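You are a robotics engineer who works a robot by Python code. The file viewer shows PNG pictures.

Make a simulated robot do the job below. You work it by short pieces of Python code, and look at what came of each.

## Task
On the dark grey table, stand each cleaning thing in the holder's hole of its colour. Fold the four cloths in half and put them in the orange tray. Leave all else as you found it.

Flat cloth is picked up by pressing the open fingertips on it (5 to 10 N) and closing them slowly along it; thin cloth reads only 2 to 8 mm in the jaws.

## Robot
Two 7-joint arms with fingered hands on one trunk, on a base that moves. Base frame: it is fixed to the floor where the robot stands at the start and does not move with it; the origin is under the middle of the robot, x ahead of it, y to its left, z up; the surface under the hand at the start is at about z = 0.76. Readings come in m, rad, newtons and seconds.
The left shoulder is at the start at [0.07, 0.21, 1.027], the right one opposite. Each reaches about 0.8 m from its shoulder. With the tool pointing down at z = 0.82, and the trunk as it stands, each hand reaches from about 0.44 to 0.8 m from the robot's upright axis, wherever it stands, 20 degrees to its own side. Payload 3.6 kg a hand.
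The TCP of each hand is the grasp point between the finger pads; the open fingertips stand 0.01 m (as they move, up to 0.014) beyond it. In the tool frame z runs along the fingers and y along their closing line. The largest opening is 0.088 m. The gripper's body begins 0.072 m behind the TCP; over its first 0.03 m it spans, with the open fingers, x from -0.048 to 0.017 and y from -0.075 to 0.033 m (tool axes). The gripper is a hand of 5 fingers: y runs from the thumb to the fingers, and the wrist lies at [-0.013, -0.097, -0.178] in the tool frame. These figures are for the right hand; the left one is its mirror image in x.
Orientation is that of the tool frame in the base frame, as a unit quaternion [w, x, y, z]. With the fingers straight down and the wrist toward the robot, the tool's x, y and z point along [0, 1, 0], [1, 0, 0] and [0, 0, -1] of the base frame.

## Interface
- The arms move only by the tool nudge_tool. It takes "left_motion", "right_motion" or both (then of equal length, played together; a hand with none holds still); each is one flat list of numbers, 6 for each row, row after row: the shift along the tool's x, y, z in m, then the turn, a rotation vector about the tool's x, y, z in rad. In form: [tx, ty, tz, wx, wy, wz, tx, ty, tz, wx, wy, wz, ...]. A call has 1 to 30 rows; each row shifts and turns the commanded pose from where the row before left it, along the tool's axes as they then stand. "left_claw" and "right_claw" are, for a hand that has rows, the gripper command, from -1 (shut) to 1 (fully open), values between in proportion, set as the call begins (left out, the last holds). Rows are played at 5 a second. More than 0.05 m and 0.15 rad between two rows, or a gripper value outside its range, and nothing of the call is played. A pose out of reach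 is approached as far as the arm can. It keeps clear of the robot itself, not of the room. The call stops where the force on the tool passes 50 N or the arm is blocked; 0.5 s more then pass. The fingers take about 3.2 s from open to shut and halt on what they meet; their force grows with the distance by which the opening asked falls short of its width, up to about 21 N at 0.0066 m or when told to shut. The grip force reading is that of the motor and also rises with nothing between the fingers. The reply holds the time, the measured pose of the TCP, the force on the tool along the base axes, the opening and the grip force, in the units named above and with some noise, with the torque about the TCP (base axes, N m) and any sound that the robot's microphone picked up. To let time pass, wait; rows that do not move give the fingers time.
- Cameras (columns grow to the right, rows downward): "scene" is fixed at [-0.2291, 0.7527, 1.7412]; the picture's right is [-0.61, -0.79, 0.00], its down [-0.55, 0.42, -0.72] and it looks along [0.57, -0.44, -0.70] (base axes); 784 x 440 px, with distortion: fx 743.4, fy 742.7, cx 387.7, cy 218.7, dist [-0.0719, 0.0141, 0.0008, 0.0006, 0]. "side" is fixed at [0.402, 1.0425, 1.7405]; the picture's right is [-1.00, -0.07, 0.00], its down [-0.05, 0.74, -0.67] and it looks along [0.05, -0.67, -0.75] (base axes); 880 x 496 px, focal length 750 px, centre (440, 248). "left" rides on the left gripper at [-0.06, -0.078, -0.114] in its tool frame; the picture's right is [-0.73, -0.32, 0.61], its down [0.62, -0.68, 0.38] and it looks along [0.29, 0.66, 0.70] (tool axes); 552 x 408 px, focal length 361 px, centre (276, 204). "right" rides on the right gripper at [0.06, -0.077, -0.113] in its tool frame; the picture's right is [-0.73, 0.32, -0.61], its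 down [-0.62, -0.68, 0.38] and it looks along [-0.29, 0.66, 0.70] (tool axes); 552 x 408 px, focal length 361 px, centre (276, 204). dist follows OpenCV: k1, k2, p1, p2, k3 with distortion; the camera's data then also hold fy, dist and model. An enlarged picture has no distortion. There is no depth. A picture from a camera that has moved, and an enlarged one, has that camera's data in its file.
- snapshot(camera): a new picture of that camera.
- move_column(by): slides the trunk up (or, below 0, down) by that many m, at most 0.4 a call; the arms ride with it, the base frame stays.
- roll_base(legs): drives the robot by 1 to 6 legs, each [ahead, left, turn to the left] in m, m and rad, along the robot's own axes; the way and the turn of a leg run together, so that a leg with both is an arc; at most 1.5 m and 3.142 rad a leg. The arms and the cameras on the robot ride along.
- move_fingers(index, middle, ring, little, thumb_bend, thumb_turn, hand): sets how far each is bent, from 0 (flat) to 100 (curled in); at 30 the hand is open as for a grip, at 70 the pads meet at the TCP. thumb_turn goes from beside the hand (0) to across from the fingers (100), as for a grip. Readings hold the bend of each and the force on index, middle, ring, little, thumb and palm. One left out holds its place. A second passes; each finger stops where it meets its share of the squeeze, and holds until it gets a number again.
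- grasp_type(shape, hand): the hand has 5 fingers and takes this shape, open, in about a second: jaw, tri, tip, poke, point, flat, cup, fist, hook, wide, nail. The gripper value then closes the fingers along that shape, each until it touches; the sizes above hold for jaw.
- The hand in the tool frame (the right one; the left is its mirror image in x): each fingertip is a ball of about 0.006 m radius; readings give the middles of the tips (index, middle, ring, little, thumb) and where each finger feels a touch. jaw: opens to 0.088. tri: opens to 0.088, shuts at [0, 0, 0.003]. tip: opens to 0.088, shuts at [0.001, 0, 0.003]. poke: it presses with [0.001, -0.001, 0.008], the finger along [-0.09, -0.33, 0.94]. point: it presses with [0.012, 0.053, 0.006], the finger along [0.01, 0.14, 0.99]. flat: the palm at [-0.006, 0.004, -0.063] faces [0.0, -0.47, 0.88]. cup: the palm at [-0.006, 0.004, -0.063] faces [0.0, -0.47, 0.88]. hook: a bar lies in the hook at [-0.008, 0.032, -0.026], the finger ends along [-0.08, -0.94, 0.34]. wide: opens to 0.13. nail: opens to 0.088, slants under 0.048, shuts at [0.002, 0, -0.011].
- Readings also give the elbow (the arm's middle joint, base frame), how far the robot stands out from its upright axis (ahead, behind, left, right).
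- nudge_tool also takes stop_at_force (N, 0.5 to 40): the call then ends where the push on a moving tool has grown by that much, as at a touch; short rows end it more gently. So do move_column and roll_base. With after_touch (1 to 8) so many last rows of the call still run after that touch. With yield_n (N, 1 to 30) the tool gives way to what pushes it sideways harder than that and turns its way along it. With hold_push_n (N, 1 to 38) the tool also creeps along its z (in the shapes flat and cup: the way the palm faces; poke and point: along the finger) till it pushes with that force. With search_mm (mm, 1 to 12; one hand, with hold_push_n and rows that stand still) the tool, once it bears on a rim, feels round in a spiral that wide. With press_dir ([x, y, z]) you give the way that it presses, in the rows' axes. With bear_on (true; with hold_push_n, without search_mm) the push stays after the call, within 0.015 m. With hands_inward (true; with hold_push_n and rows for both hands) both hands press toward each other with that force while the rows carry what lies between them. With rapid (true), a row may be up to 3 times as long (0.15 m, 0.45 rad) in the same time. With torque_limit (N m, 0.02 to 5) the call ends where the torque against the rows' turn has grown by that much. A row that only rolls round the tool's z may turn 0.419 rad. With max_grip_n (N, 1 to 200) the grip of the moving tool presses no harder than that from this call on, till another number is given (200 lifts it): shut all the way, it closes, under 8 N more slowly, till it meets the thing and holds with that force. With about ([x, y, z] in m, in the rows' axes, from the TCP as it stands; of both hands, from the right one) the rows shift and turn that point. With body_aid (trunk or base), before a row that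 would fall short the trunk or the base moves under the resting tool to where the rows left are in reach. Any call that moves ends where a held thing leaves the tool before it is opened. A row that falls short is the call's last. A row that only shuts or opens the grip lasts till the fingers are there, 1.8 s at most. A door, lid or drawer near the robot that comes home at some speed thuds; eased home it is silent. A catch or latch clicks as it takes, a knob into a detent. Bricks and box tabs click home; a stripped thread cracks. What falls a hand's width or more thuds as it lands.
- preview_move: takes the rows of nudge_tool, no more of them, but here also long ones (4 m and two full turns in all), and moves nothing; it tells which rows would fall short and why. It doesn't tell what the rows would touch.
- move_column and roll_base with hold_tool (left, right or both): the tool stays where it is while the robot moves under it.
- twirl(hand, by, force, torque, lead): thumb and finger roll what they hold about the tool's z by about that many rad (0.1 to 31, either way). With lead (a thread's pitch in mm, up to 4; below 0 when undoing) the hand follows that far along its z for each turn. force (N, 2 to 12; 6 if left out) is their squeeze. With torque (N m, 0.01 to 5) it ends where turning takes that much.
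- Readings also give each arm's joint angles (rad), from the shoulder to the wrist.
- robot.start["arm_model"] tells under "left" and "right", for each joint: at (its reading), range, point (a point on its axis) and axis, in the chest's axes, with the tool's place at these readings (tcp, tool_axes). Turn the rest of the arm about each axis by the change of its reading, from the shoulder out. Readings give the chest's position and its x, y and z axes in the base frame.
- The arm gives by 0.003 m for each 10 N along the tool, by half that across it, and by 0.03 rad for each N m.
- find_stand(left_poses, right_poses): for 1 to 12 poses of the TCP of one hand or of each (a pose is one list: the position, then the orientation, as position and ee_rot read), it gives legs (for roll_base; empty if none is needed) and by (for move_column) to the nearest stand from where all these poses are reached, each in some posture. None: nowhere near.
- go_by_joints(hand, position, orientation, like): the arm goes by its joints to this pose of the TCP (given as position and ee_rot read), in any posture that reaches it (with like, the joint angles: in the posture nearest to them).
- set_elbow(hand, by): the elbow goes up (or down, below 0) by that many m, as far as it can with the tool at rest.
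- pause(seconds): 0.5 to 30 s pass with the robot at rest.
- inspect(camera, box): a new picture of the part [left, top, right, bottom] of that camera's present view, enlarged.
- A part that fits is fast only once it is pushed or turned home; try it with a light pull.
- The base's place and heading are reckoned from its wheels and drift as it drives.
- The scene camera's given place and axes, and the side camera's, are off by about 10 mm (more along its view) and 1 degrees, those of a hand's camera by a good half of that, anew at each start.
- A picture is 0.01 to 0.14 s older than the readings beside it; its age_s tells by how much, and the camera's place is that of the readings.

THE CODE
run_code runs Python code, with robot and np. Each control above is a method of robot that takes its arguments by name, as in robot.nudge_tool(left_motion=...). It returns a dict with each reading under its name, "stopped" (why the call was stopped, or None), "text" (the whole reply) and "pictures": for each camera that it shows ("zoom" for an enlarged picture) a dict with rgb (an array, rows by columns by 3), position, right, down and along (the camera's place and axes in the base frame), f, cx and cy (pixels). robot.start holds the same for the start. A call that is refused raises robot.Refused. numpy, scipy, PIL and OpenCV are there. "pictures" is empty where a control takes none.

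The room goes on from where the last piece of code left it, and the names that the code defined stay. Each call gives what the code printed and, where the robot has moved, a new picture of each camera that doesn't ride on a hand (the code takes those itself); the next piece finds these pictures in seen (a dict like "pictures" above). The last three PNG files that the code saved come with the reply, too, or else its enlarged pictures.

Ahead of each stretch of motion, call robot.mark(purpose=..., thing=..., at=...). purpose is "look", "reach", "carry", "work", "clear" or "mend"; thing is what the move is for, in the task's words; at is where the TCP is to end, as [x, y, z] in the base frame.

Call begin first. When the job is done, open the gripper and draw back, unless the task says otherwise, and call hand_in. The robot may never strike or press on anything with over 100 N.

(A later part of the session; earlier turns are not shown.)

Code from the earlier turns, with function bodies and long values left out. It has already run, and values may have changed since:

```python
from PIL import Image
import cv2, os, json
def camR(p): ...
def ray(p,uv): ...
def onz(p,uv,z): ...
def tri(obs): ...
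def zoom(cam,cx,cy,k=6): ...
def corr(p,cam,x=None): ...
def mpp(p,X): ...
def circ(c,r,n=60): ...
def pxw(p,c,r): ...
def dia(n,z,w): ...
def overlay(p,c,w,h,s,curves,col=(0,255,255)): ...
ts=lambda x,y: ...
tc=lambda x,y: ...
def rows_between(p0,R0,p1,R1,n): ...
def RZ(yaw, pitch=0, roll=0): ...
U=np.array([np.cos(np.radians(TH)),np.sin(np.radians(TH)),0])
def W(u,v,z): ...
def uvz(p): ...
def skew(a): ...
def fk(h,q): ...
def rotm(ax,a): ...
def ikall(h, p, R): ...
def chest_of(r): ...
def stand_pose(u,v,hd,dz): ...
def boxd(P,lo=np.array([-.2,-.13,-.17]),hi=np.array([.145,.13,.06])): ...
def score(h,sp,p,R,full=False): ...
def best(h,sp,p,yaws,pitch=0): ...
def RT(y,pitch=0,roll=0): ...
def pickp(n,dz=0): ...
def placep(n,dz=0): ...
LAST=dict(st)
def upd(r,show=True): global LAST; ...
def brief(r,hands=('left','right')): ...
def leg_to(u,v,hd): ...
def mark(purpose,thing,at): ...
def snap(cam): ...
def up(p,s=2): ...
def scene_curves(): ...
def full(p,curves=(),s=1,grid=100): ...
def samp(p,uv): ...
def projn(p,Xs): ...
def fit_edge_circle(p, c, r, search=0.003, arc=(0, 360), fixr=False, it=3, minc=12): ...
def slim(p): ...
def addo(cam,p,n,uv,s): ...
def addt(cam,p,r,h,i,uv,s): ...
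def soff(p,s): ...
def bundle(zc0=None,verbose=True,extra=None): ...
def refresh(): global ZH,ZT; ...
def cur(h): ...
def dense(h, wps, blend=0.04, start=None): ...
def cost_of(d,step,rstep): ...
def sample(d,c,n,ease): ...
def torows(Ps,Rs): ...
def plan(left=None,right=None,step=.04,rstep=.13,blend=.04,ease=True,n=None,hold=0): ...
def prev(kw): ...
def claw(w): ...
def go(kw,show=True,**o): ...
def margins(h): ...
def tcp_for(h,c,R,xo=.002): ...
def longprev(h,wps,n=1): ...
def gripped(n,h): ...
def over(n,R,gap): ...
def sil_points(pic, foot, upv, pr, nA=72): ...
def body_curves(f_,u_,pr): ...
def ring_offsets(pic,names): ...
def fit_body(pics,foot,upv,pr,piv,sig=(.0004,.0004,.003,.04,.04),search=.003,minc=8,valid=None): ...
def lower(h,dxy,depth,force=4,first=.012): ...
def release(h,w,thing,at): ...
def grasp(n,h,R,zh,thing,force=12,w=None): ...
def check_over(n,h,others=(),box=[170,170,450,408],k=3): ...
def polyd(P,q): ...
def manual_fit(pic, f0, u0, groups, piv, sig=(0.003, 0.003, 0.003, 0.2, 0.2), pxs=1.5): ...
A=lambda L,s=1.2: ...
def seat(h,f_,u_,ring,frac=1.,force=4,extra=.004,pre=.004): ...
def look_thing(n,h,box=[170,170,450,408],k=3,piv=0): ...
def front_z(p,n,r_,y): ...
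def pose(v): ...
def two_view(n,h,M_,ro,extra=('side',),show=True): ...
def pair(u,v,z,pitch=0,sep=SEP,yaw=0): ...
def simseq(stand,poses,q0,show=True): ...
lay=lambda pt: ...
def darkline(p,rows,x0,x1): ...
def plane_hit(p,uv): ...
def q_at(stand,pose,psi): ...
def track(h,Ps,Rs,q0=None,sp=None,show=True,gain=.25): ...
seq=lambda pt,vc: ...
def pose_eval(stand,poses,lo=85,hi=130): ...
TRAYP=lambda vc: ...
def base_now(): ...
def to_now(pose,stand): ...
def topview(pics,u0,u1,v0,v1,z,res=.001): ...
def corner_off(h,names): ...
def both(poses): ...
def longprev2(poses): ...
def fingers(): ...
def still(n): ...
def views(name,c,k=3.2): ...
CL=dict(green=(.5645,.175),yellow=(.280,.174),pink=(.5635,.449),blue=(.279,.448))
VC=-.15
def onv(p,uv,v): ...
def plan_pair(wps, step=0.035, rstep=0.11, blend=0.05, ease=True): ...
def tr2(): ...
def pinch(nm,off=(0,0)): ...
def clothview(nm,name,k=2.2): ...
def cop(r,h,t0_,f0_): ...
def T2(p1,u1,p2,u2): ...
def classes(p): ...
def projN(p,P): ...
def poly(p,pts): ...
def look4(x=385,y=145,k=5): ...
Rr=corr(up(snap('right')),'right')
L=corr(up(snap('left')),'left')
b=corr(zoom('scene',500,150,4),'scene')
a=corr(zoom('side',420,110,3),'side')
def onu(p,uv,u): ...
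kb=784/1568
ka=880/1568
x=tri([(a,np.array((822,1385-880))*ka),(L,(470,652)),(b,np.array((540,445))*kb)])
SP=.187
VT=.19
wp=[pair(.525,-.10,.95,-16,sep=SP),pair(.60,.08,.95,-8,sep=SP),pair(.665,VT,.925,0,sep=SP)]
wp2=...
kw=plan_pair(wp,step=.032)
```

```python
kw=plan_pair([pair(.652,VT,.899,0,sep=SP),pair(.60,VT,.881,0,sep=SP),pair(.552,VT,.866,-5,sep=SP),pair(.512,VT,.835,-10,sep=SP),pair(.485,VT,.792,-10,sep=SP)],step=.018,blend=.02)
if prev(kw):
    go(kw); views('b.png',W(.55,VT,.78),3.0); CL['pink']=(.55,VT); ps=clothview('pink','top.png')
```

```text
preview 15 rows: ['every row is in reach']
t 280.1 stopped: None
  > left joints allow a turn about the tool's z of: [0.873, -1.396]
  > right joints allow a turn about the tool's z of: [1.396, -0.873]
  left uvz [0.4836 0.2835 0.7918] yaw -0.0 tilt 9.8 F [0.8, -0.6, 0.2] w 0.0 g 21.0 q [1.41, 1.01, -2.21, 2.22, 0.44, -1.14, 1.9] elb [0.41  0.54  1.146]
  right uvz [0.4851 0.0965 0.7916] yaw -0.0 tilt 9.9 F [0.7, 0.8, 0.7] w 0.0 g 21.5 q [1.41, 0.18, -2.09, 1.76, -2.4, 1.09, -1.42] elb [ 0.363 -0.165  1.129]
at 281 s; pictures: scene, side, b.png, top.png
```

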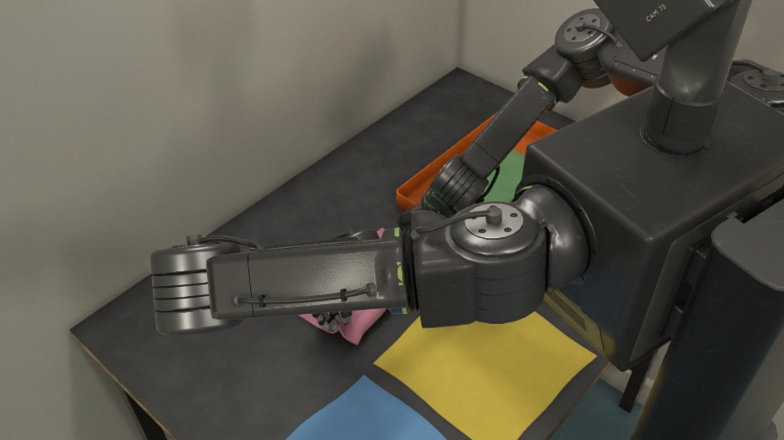

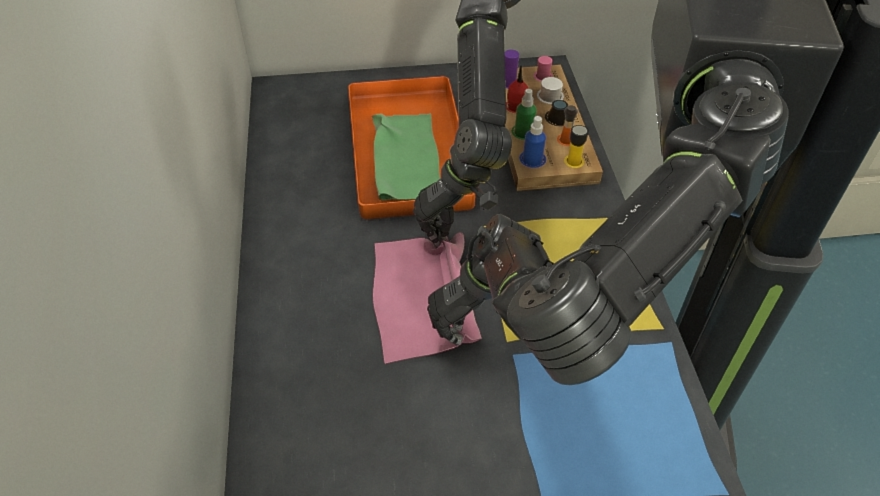

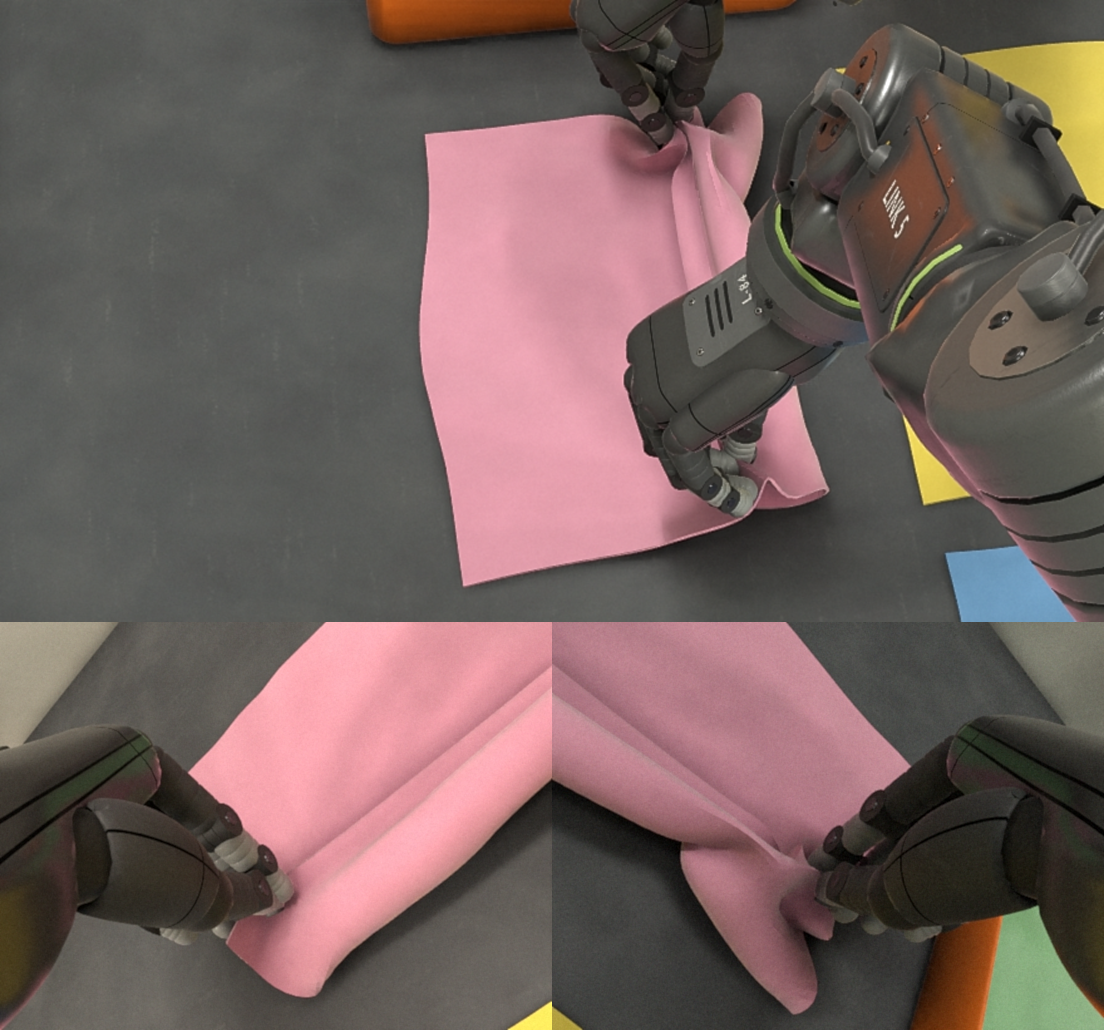

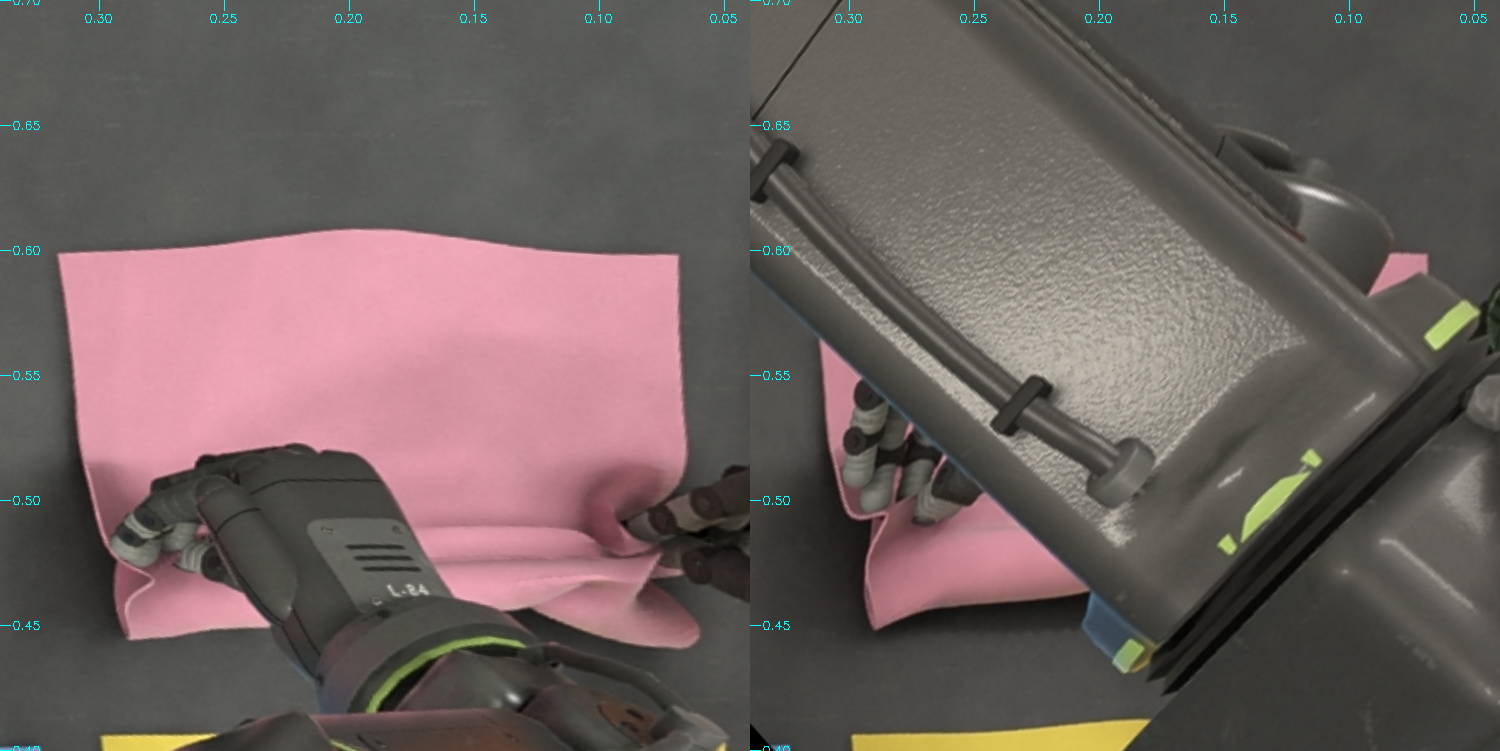

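```python
go(still(1),left_claw=claw(.06),right_claw=claw(.06)); fingers(); views('b.png',W(.52,VT,.78),3.0)
```

```text
t 282.4 stopped: None
  > left joints allow a turn about the tool's z of: [0.873, -1.396]
  > right joints allow a turn about the tool's z of: [1.396, -0.873]
  left uvz [0.4839 0.2834 0.792 ] yaw -0.0 tilt 9.8 F [0.8, -0.4, 0.2] w 0.0599 g 0.0 q [1.41, 1.01, -2.21, 2.22, 0.44, -1.14, 1.9] elb [0.411 0.54  1.146]
  right uvz [0.485  0.0972 0.7911] yaw -0.0 tilt 9.9 F [0.5, 0.2, 1.1] w 0.0605 g 0.1 q [1.41, 0.17, -2.09, 1.76, -2.4, 1.09, -1.42] elb [ 0.363 -0.164  1.129]
  left tips [[-0.005, 0.0358, 0.0036], [0.0085, 0.0361, 0.0025], [0.0227, 0.0361, -0.0005], [0.0001, -0.0374, 0.0022]] f [0.0, 0.0, 0.0, 0.0, 0.0, 0.1]
  right tips [[0.0051, 0.0366, 0.003], [-0.0098, 0.0355, 0.0032], [-0.023, 0.0363, 0.0008], [0.0, -0.0372, 0.0032]] f [0.0, 0.0, 0.1, 0.0, 0.0, 0.0]
at 282 s; pictures: scene, side, b.png
```

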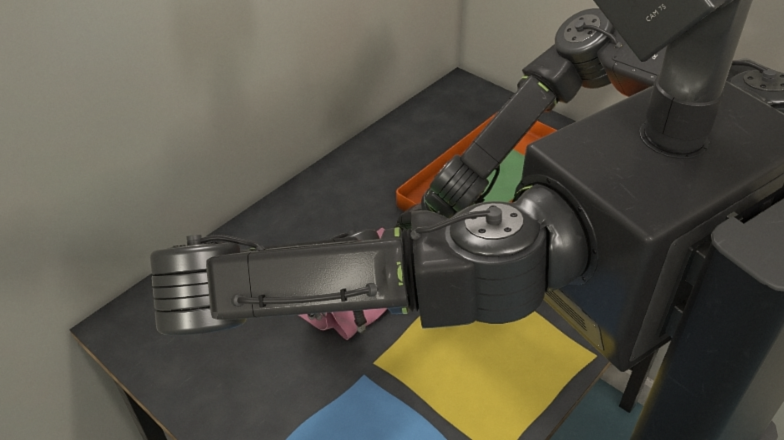

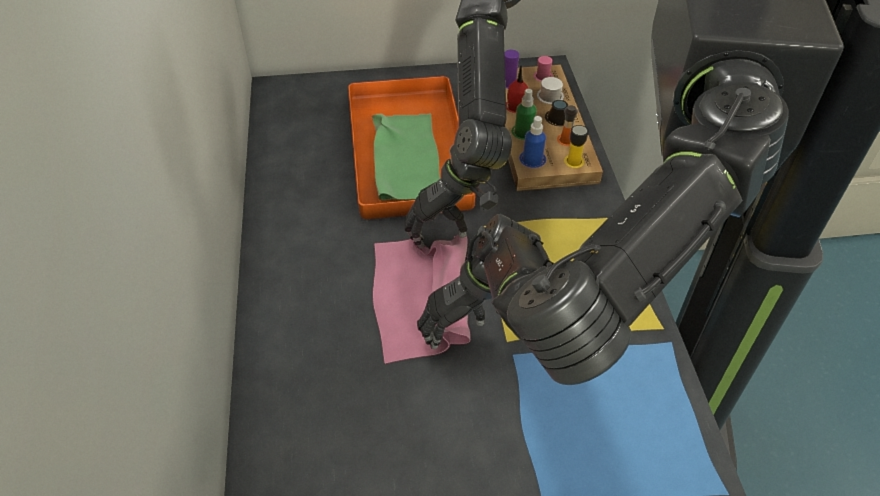

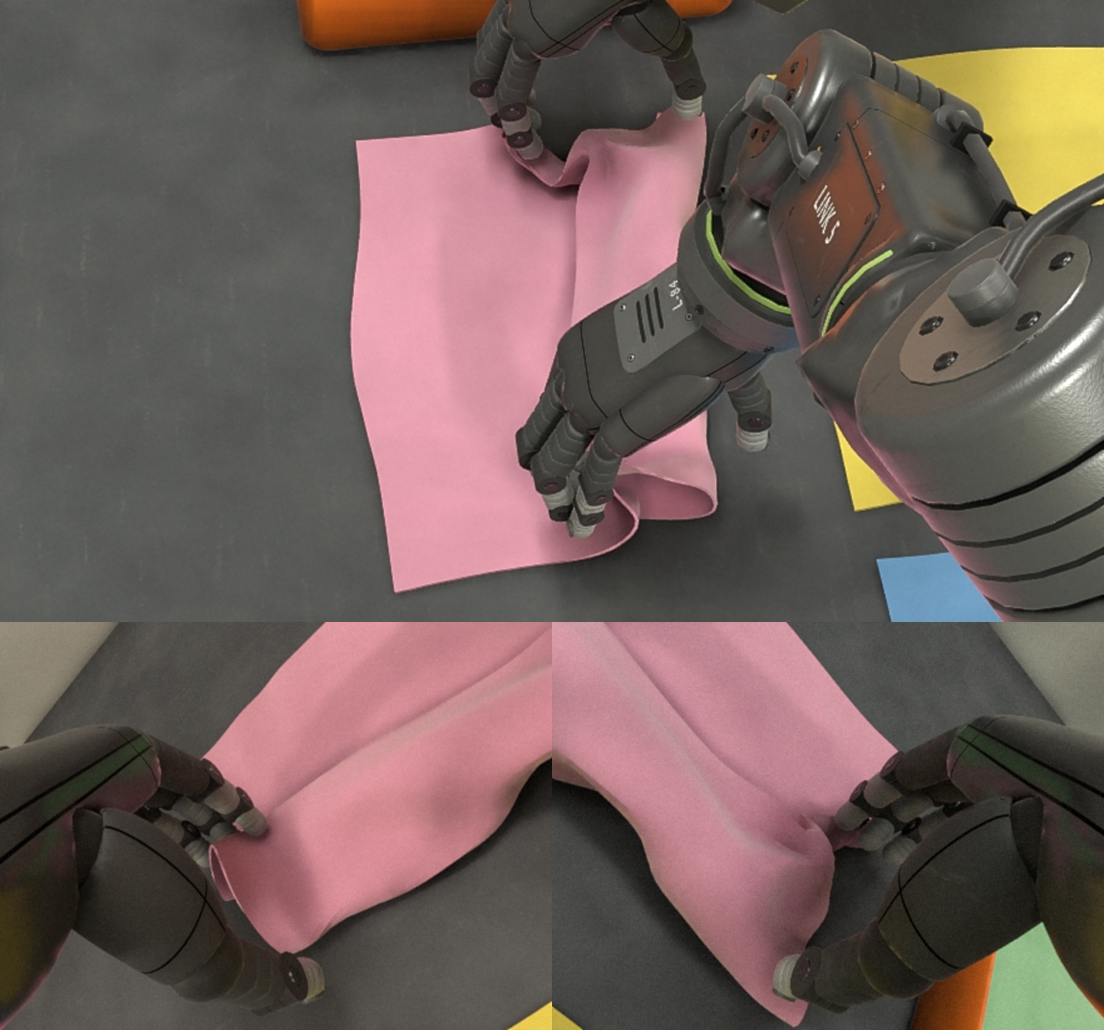

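```python
kw=plan_pair([pair(.50,.191,.815,-6,sep=.187),pair(.53,.192,.825,-2,sep=.186)],step=.018,blend=.02)
go(kw); views('b.png',W(.53,VT,.78),3.0); ps=clothview('pink','top.png')
```

```text
t 283.9 stopped: None
  > left joints allow a turn about the tool's z of: [0.873, -1.396]
  > right joints allow a turn about the tool's z of: [1.396, -0.873]
  left uvz [0.5308 0.285  0.8249] yaw 0.0 tilt 2.4 F [0.0, 0.5, 0.2] w 0.0599 g 0.1 q [1.48, 1.03, -2.18, 2.21, 0.41, -1.15, 1.86] elb [0.409 0.545 1.161]
  right uvz [0.5301 0.0986 0.8252] yaw -0.1 tilt 2.1 F [-0.3, -0.2, 0.2] w 0.0601 g 0.1 q [1.46, 0.16, -2.06, 1.74, -2.47, 1.1, -1.41] elb [ 0.367 -0.163  1.146]
at 284 s; pictures: scene, side, b.png, top.png
```

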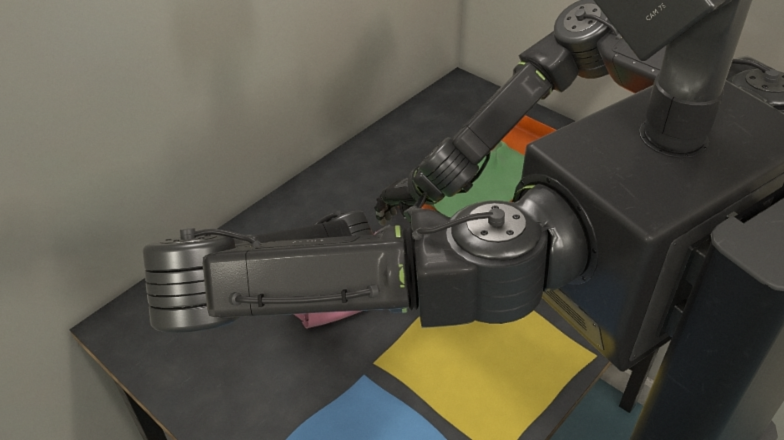

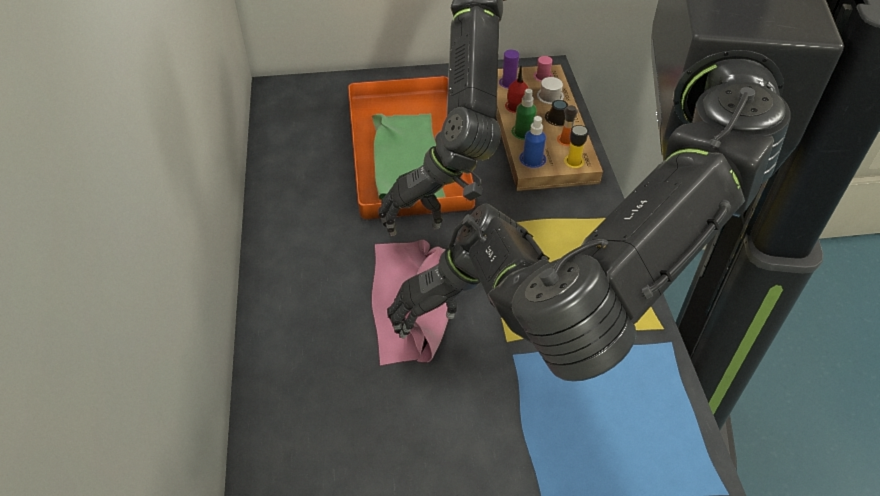

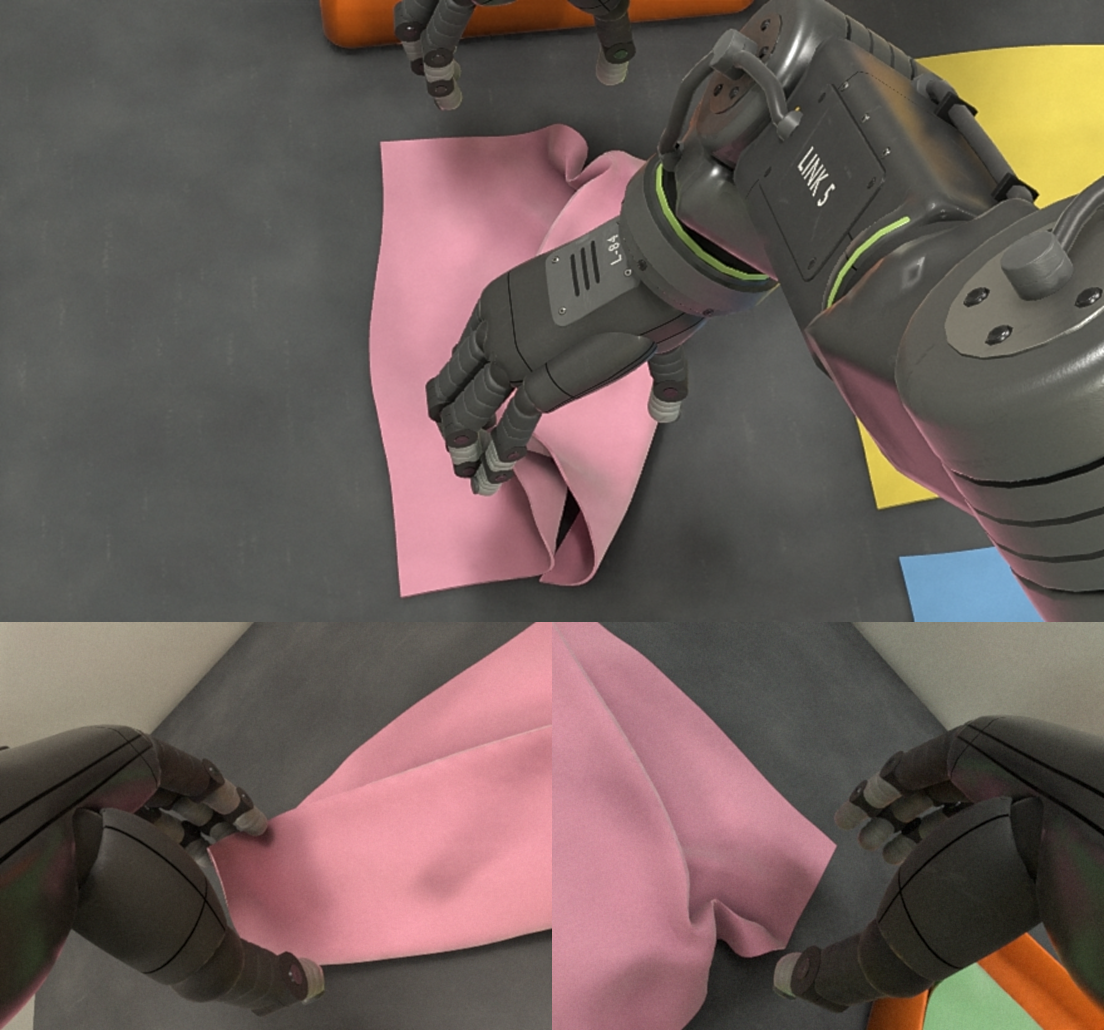

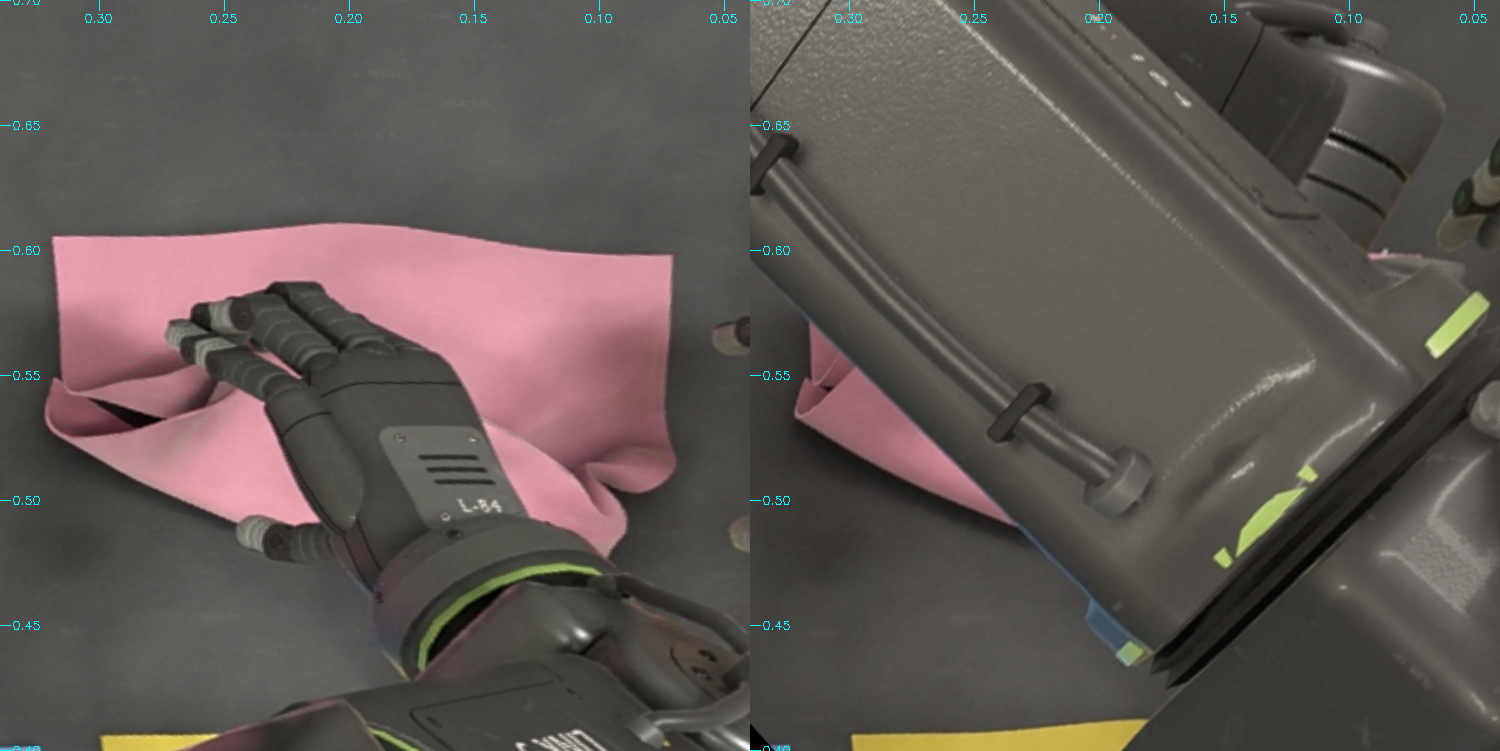

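```python
z1=robot.inspect(camera='left',box=[150,130,330,265])['pictures']['zoom']['rgb']; a=zoom('side',412,325,6)['rgb']
Image.fromarray(np.vstack([cv2.resize(z1,(1104,816),interpolation=cv2.INTER_CUBIC),cv2.resize(a,(1104,622),interpolation=cv2.INTER_CUBIC)])).save('a.png'); print(LAST['left_bend'],LAST['left_finger forces'],np.round(LAST['left_fingertips'],4).tolist()); print([k for k in LAST if 'touch' in k])
```

```text
[43.0, 43.0, 43.0, 44.0, 43.0, 99.0] [0.1, 0.0, 0.0, 0.0, 0.1, 0.0] [[-0.005, 0.0358, 0.0036], [0.0085, 0.0361, 0.0025], [0.0227, 0.0361, -0.0005], [0.0358, 0.0354, -0.011], [0.0001, -0.0374, 0.0022]]
['left_touch', 'right_touch']
at 284 s; pictures: a.png
```

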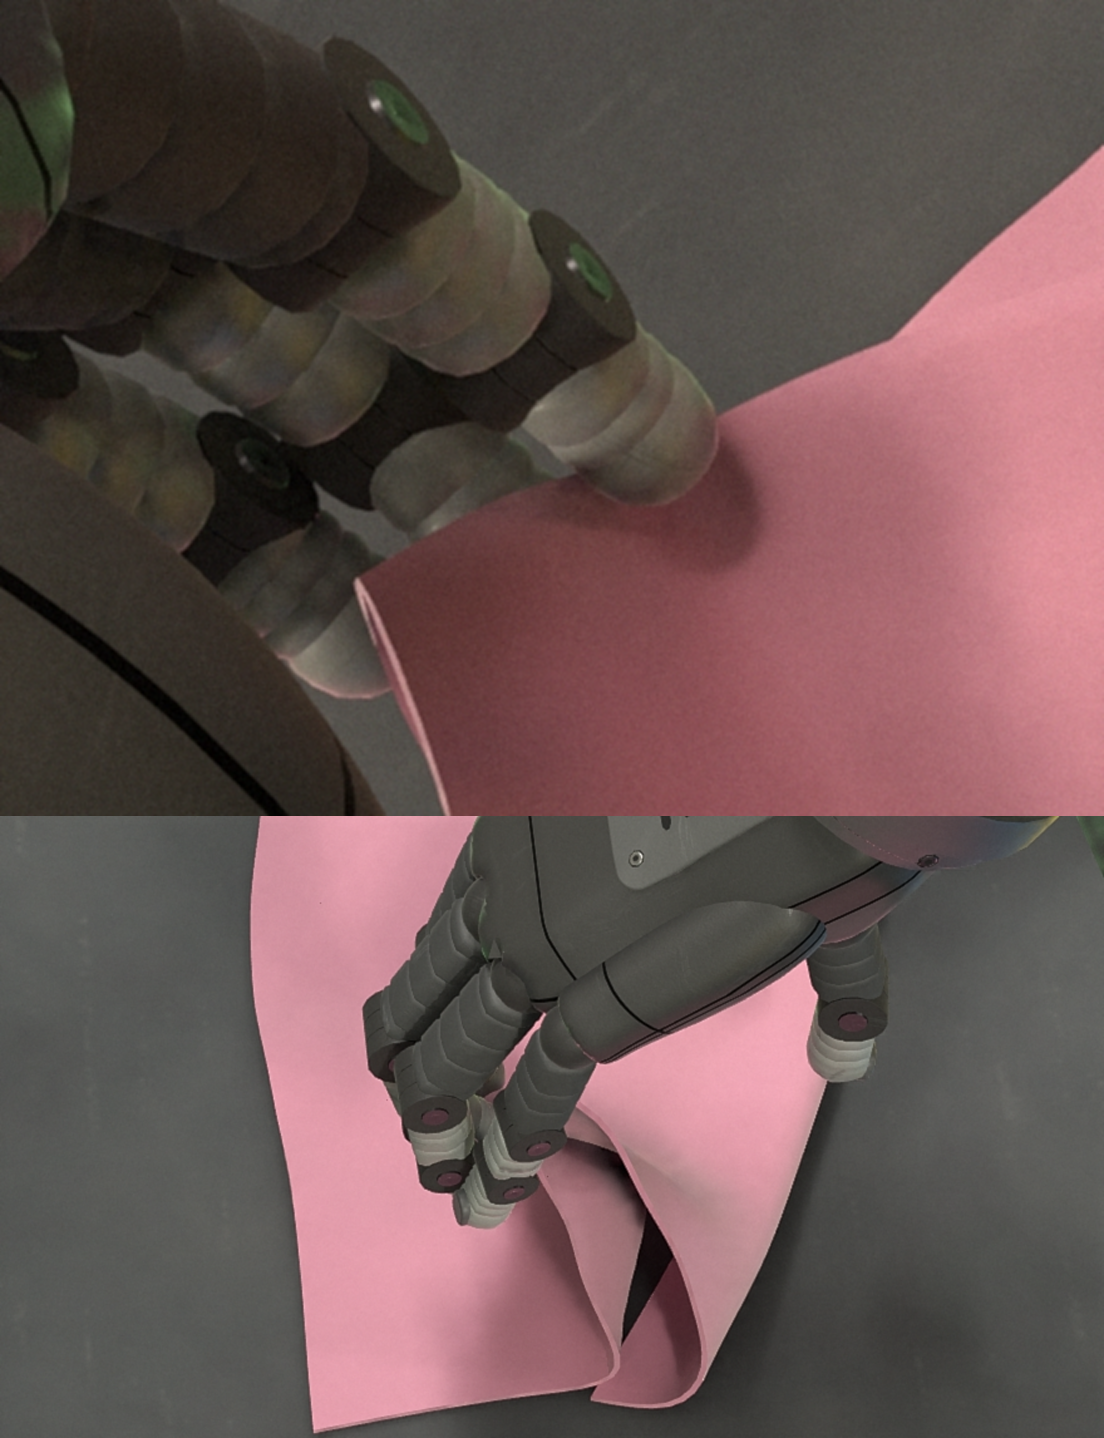

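```python
kw=plan(left=[(W(.49,.285,.82),RT(0,0)),(W(.452,.285,.802),RT(0,0))],step=.018,blend=.02)
if prev(kw):
    go(kw); upd(robot.move_fingers(middle=15,hand='left'),False); fingers(); views('b.png',W(.52,VT+.03,.78),3.0)
```

```text
preview 7 rows: ['every row is in reach']
t 285.7 stopped: None
  > left joints allow a turn about the tool's z of: [1.047, 0.0]
  left uvz [0.4518 0.2846 0.8016] yaw -0.1 tilt 0.2 F [0.3, 0.1, 0.5] w 0.0601 g 0.2 q [1.31, 1.02, -2.25, 2.38, 0.11, -1.37, 2.06] elb [0.402 0.545 1.128]
  left tips [[-0.005, 0.0358, 0.0036], [0.009, 0.0715, -0.0023], [0.0227, 0.0361, -0.0005], [0.0001, -0.0374, 0.0022]] f [0.0, 0.0, 0.1, 0.0, 0.0, 0.0]
  right tips [[0.0051, 0.0366, 0.003], [-0.0098, 0.0355, 0.0032], [-0.023, 0.0363, 0.0008], [0.0, -0.0372, 0.0032]] f [0.0, 0.0, 0.1, 0.0, 0.1, 0.0]
at 287 s; pictures: scene, side, b.png
```

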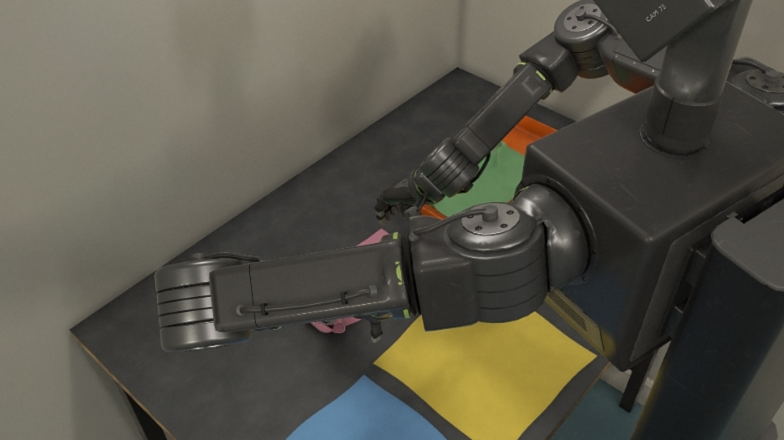

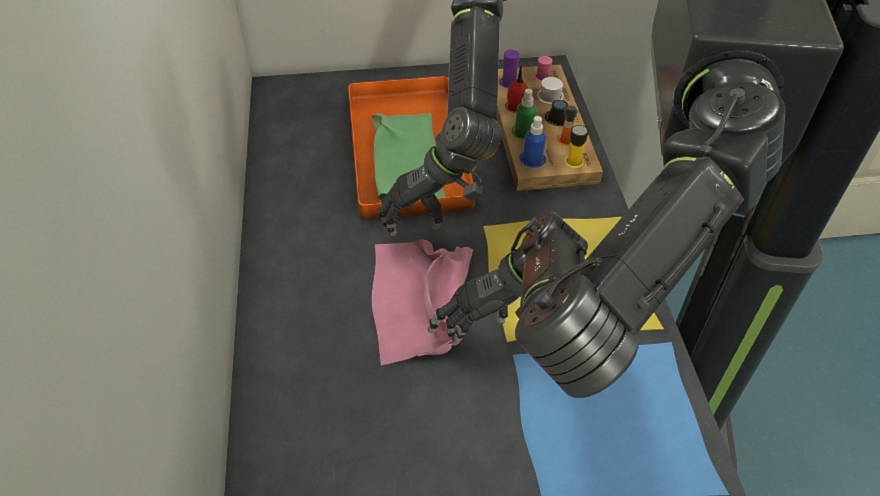

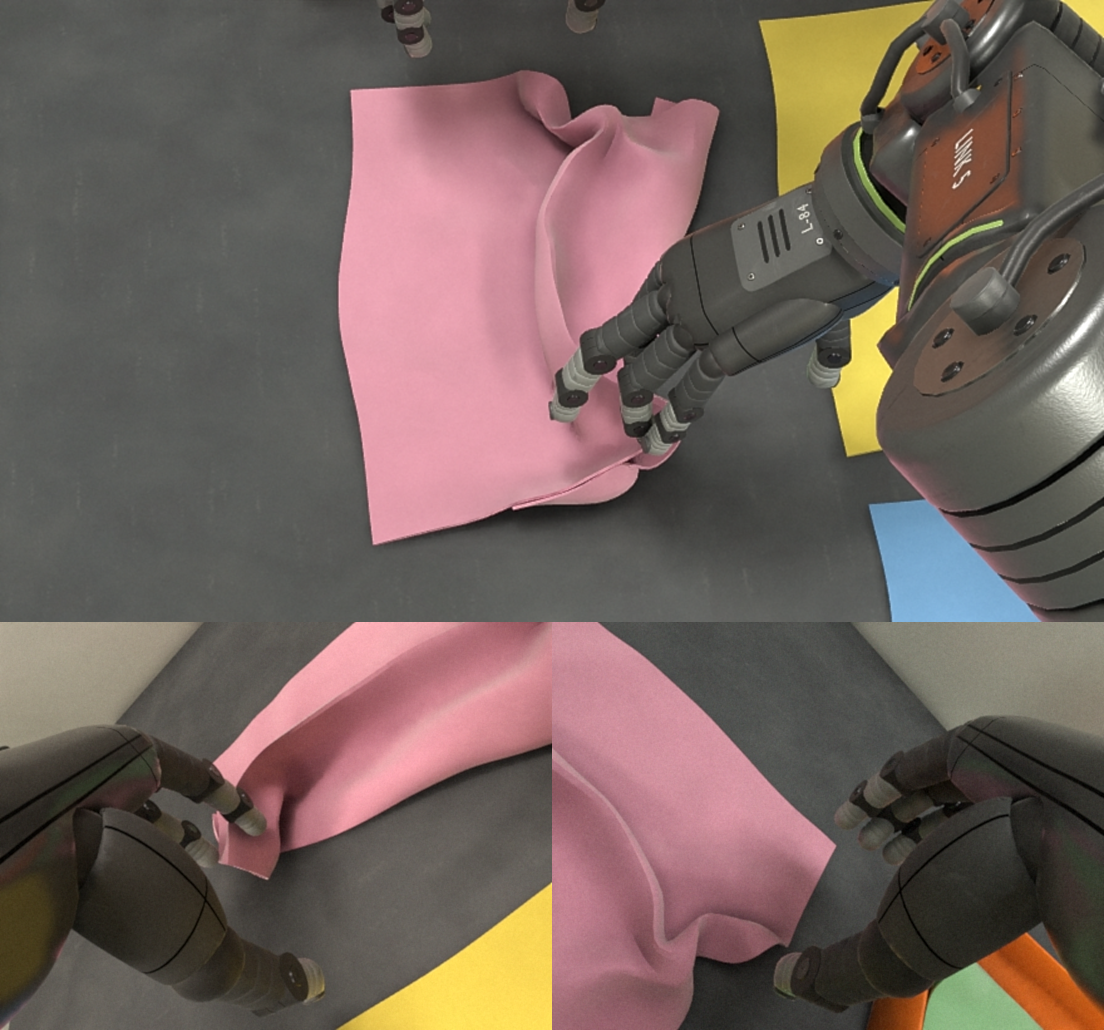

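```python
kw=plan(left=[(W(.462,.286,.825),RT(0,-1)),(W(.495,.286,.838),RT(0,-1))],step=.02,blend=.02)
if prev(kw):
    go(kw); views('b.png',W(.52,VT+.03,.78),3.0); ps=clothview('pink','top.png')
```

```text
preview 5 rows: ['every row is in reach']
t 288.7 stopped: None
  > left joints allow a turn about the tool's z of: [1.047, -0.175]
  left uvz [0.4946 0.2862 0.8381] yaw -0.1 tilt 0.9 F [0.7, 0.4, 0.2] w 0.0578 g 0.0 q [1.44, 1.09, -2.17, 2.36, 0.32, -1.28, 1.9] elb [0.396 0.557 1.155]
at 289 s; pictures: scene, side, b.png, top.png
```

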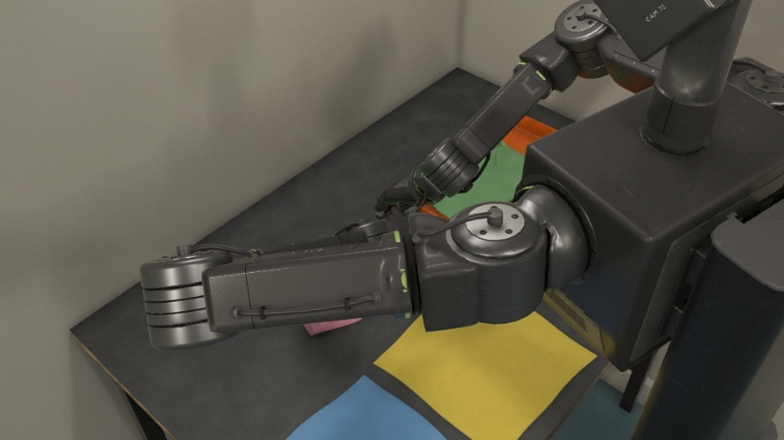

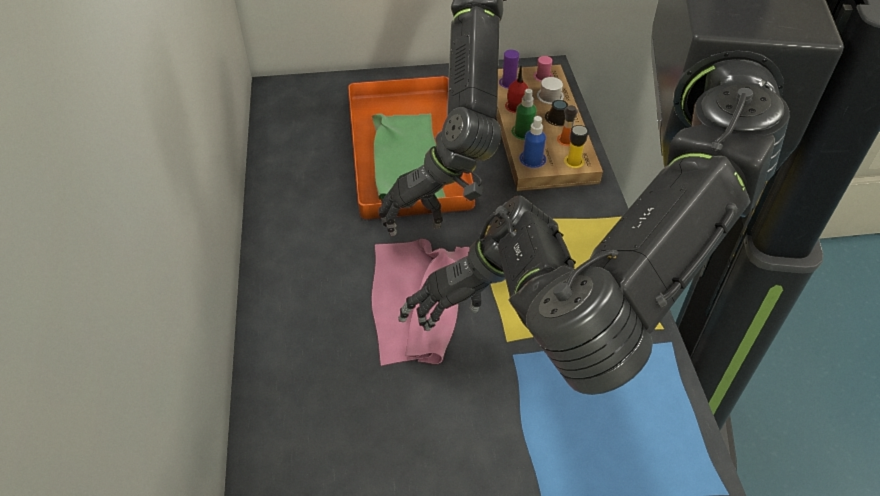

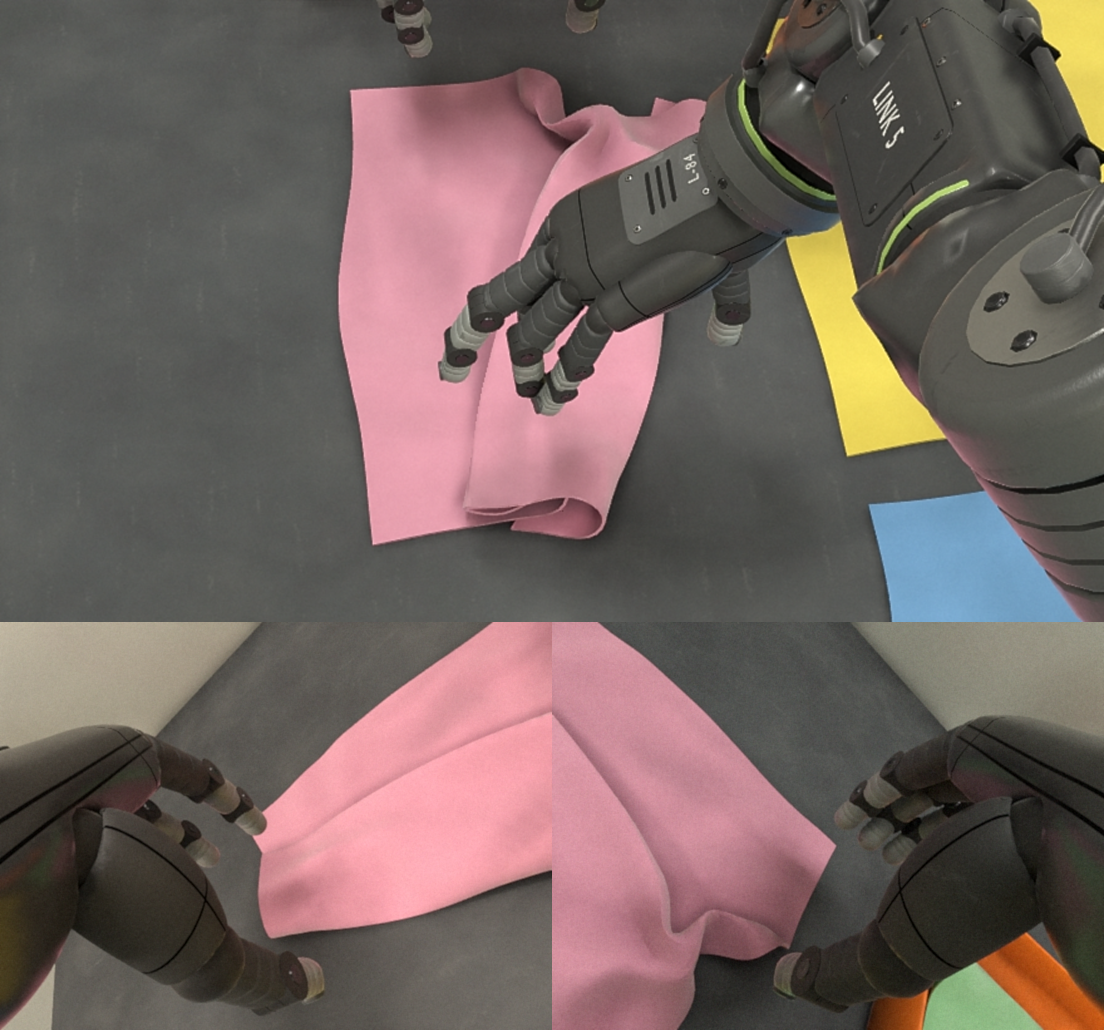

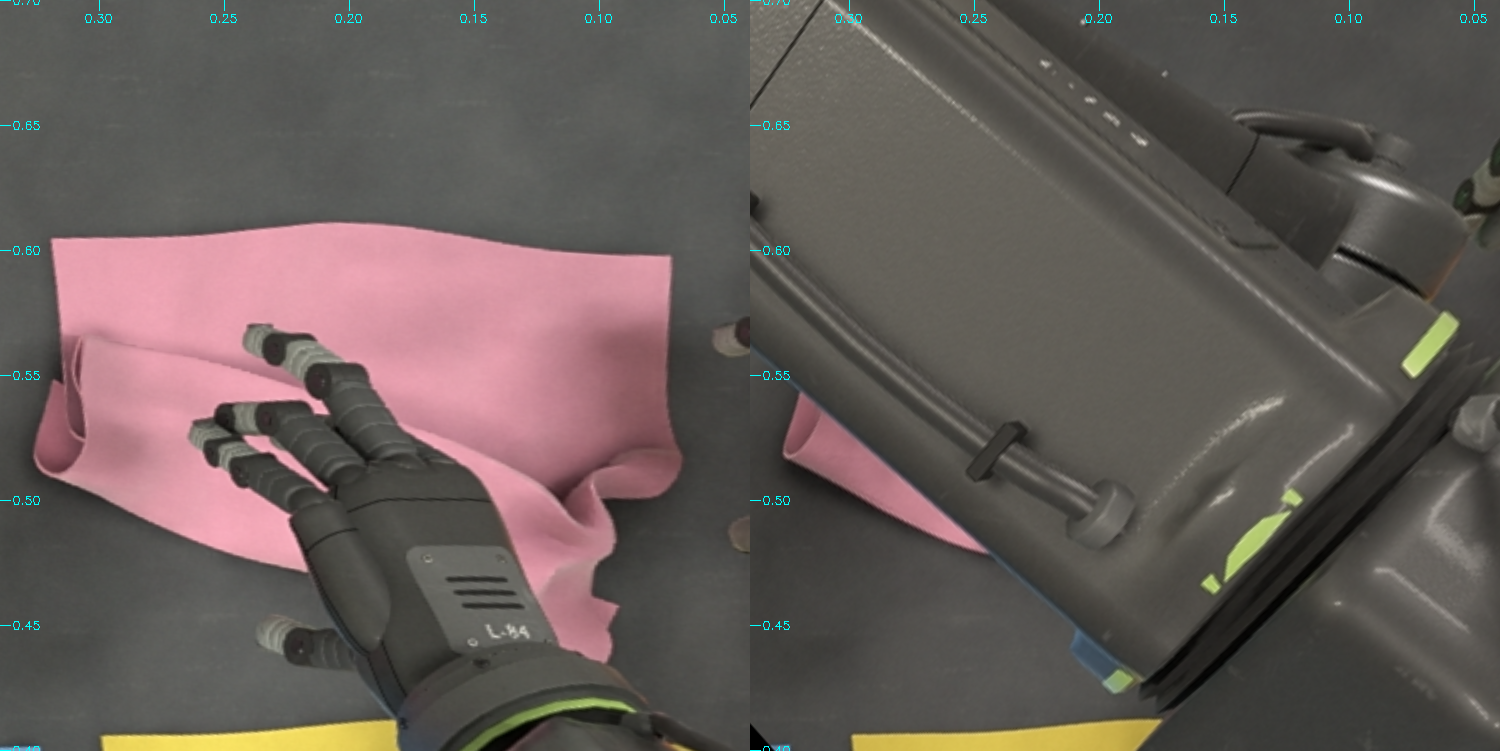

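```python
def tipto(u,v,z,pitch,y=.036):
    R=RT(0,pitch); return (W(u,v,z)-R@np.array([0,y,.003]),R)
vl,vr=.287,.101
kw=plan(left=[tipto(.585,vl,.815,-12),tipto(.594,vl,.7700,-16)],right=[tipto(.583,vr,.805,-12),tipto(.587,vr,.7700,-16)],step=.02,blend=.02)
if prev(kw):
    r0=go(kw,left_claw=claw(.06),right_claw=claw(.06)); fingers()
    r=go(still(3),hold_push_n=4); views('b.png',W(.58,VT+.02,.78),3.0)
```

```text
preview 7 rows: ['every row is in reach']
t 290.7 stopped: None
  > left joints allow a turn about the tool's z of: [0.698, -1.745]
  > right joints allow a turn about the tool's z of: [1.047, -0.698]
  left uvz [0.5597 0.2874 0.7826] yaw -0.1 tilt 16.2 F [0.4, 0.2, 0.3] w 0.0599 g 0.1 q [1.44, 0.94, -2.13, 1.89, 0.8, -0.93, 1.58] elb [0.427 0.521 1.153]
  right uvz [0.5537 0.1009 0.7827] yaw 0.1 tilt 16.1 F [0.5, -0.1, 1.2] w 0.0601 g 0.1 q [1.39, 0.06, -2.04, 1.36, -2.08, 0.95, -1.79] elb [ 0.372 -0.13   1.124]
  left tips [[-0.0052, 0.0361, 0.0027], [0.0096, 0.0356, 0.0044], [0.0227, 0.0361, -0.0005], [0.0001, -0.0374, 0.0022]] f [0.0, 0.0, 0.1, 0.0, 0.0, 0.1]
  right tips [[0.0051, 0.0366, 0.003], [-0.0098, 0.0355, 0.0032], [-0.023, 0.0363, 0.0008], [0.0, -0.0372, 0.0032]] f [0.1, 0.1, 0.0, 0.1, 0.1, 0.0]
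t 291.7 stopped: None
  > left joints allow a turn about the tool's z of: [0.698, -1.745]
  > right joints allow a turn about the tool's z of: [1.047, -0.698]
  left uvz [0.5593 0.2873 0.7806] yaw 0.1 tilt 15.7 F [1.9, 1.4, 3.9] w 0.0599 g 0.1 q [1.44, 0.94, -2.13, 1.89, 0.78, -0.93, 1.59] elb [0.427 0.521 1.151]
  right uvz [0.553  0.1012 0.7813] yaw 0.1 tilt 16.0 F [0.0, 0.0, 0.8] w 0.0601 g 0.1 q [1.38, 0.06, -2.04, 1.36, -2.08, 0.94, -1.79] elb [ 0.372 -0.13   1.123]
at 292 s; pictures: scene, side, b.png
```

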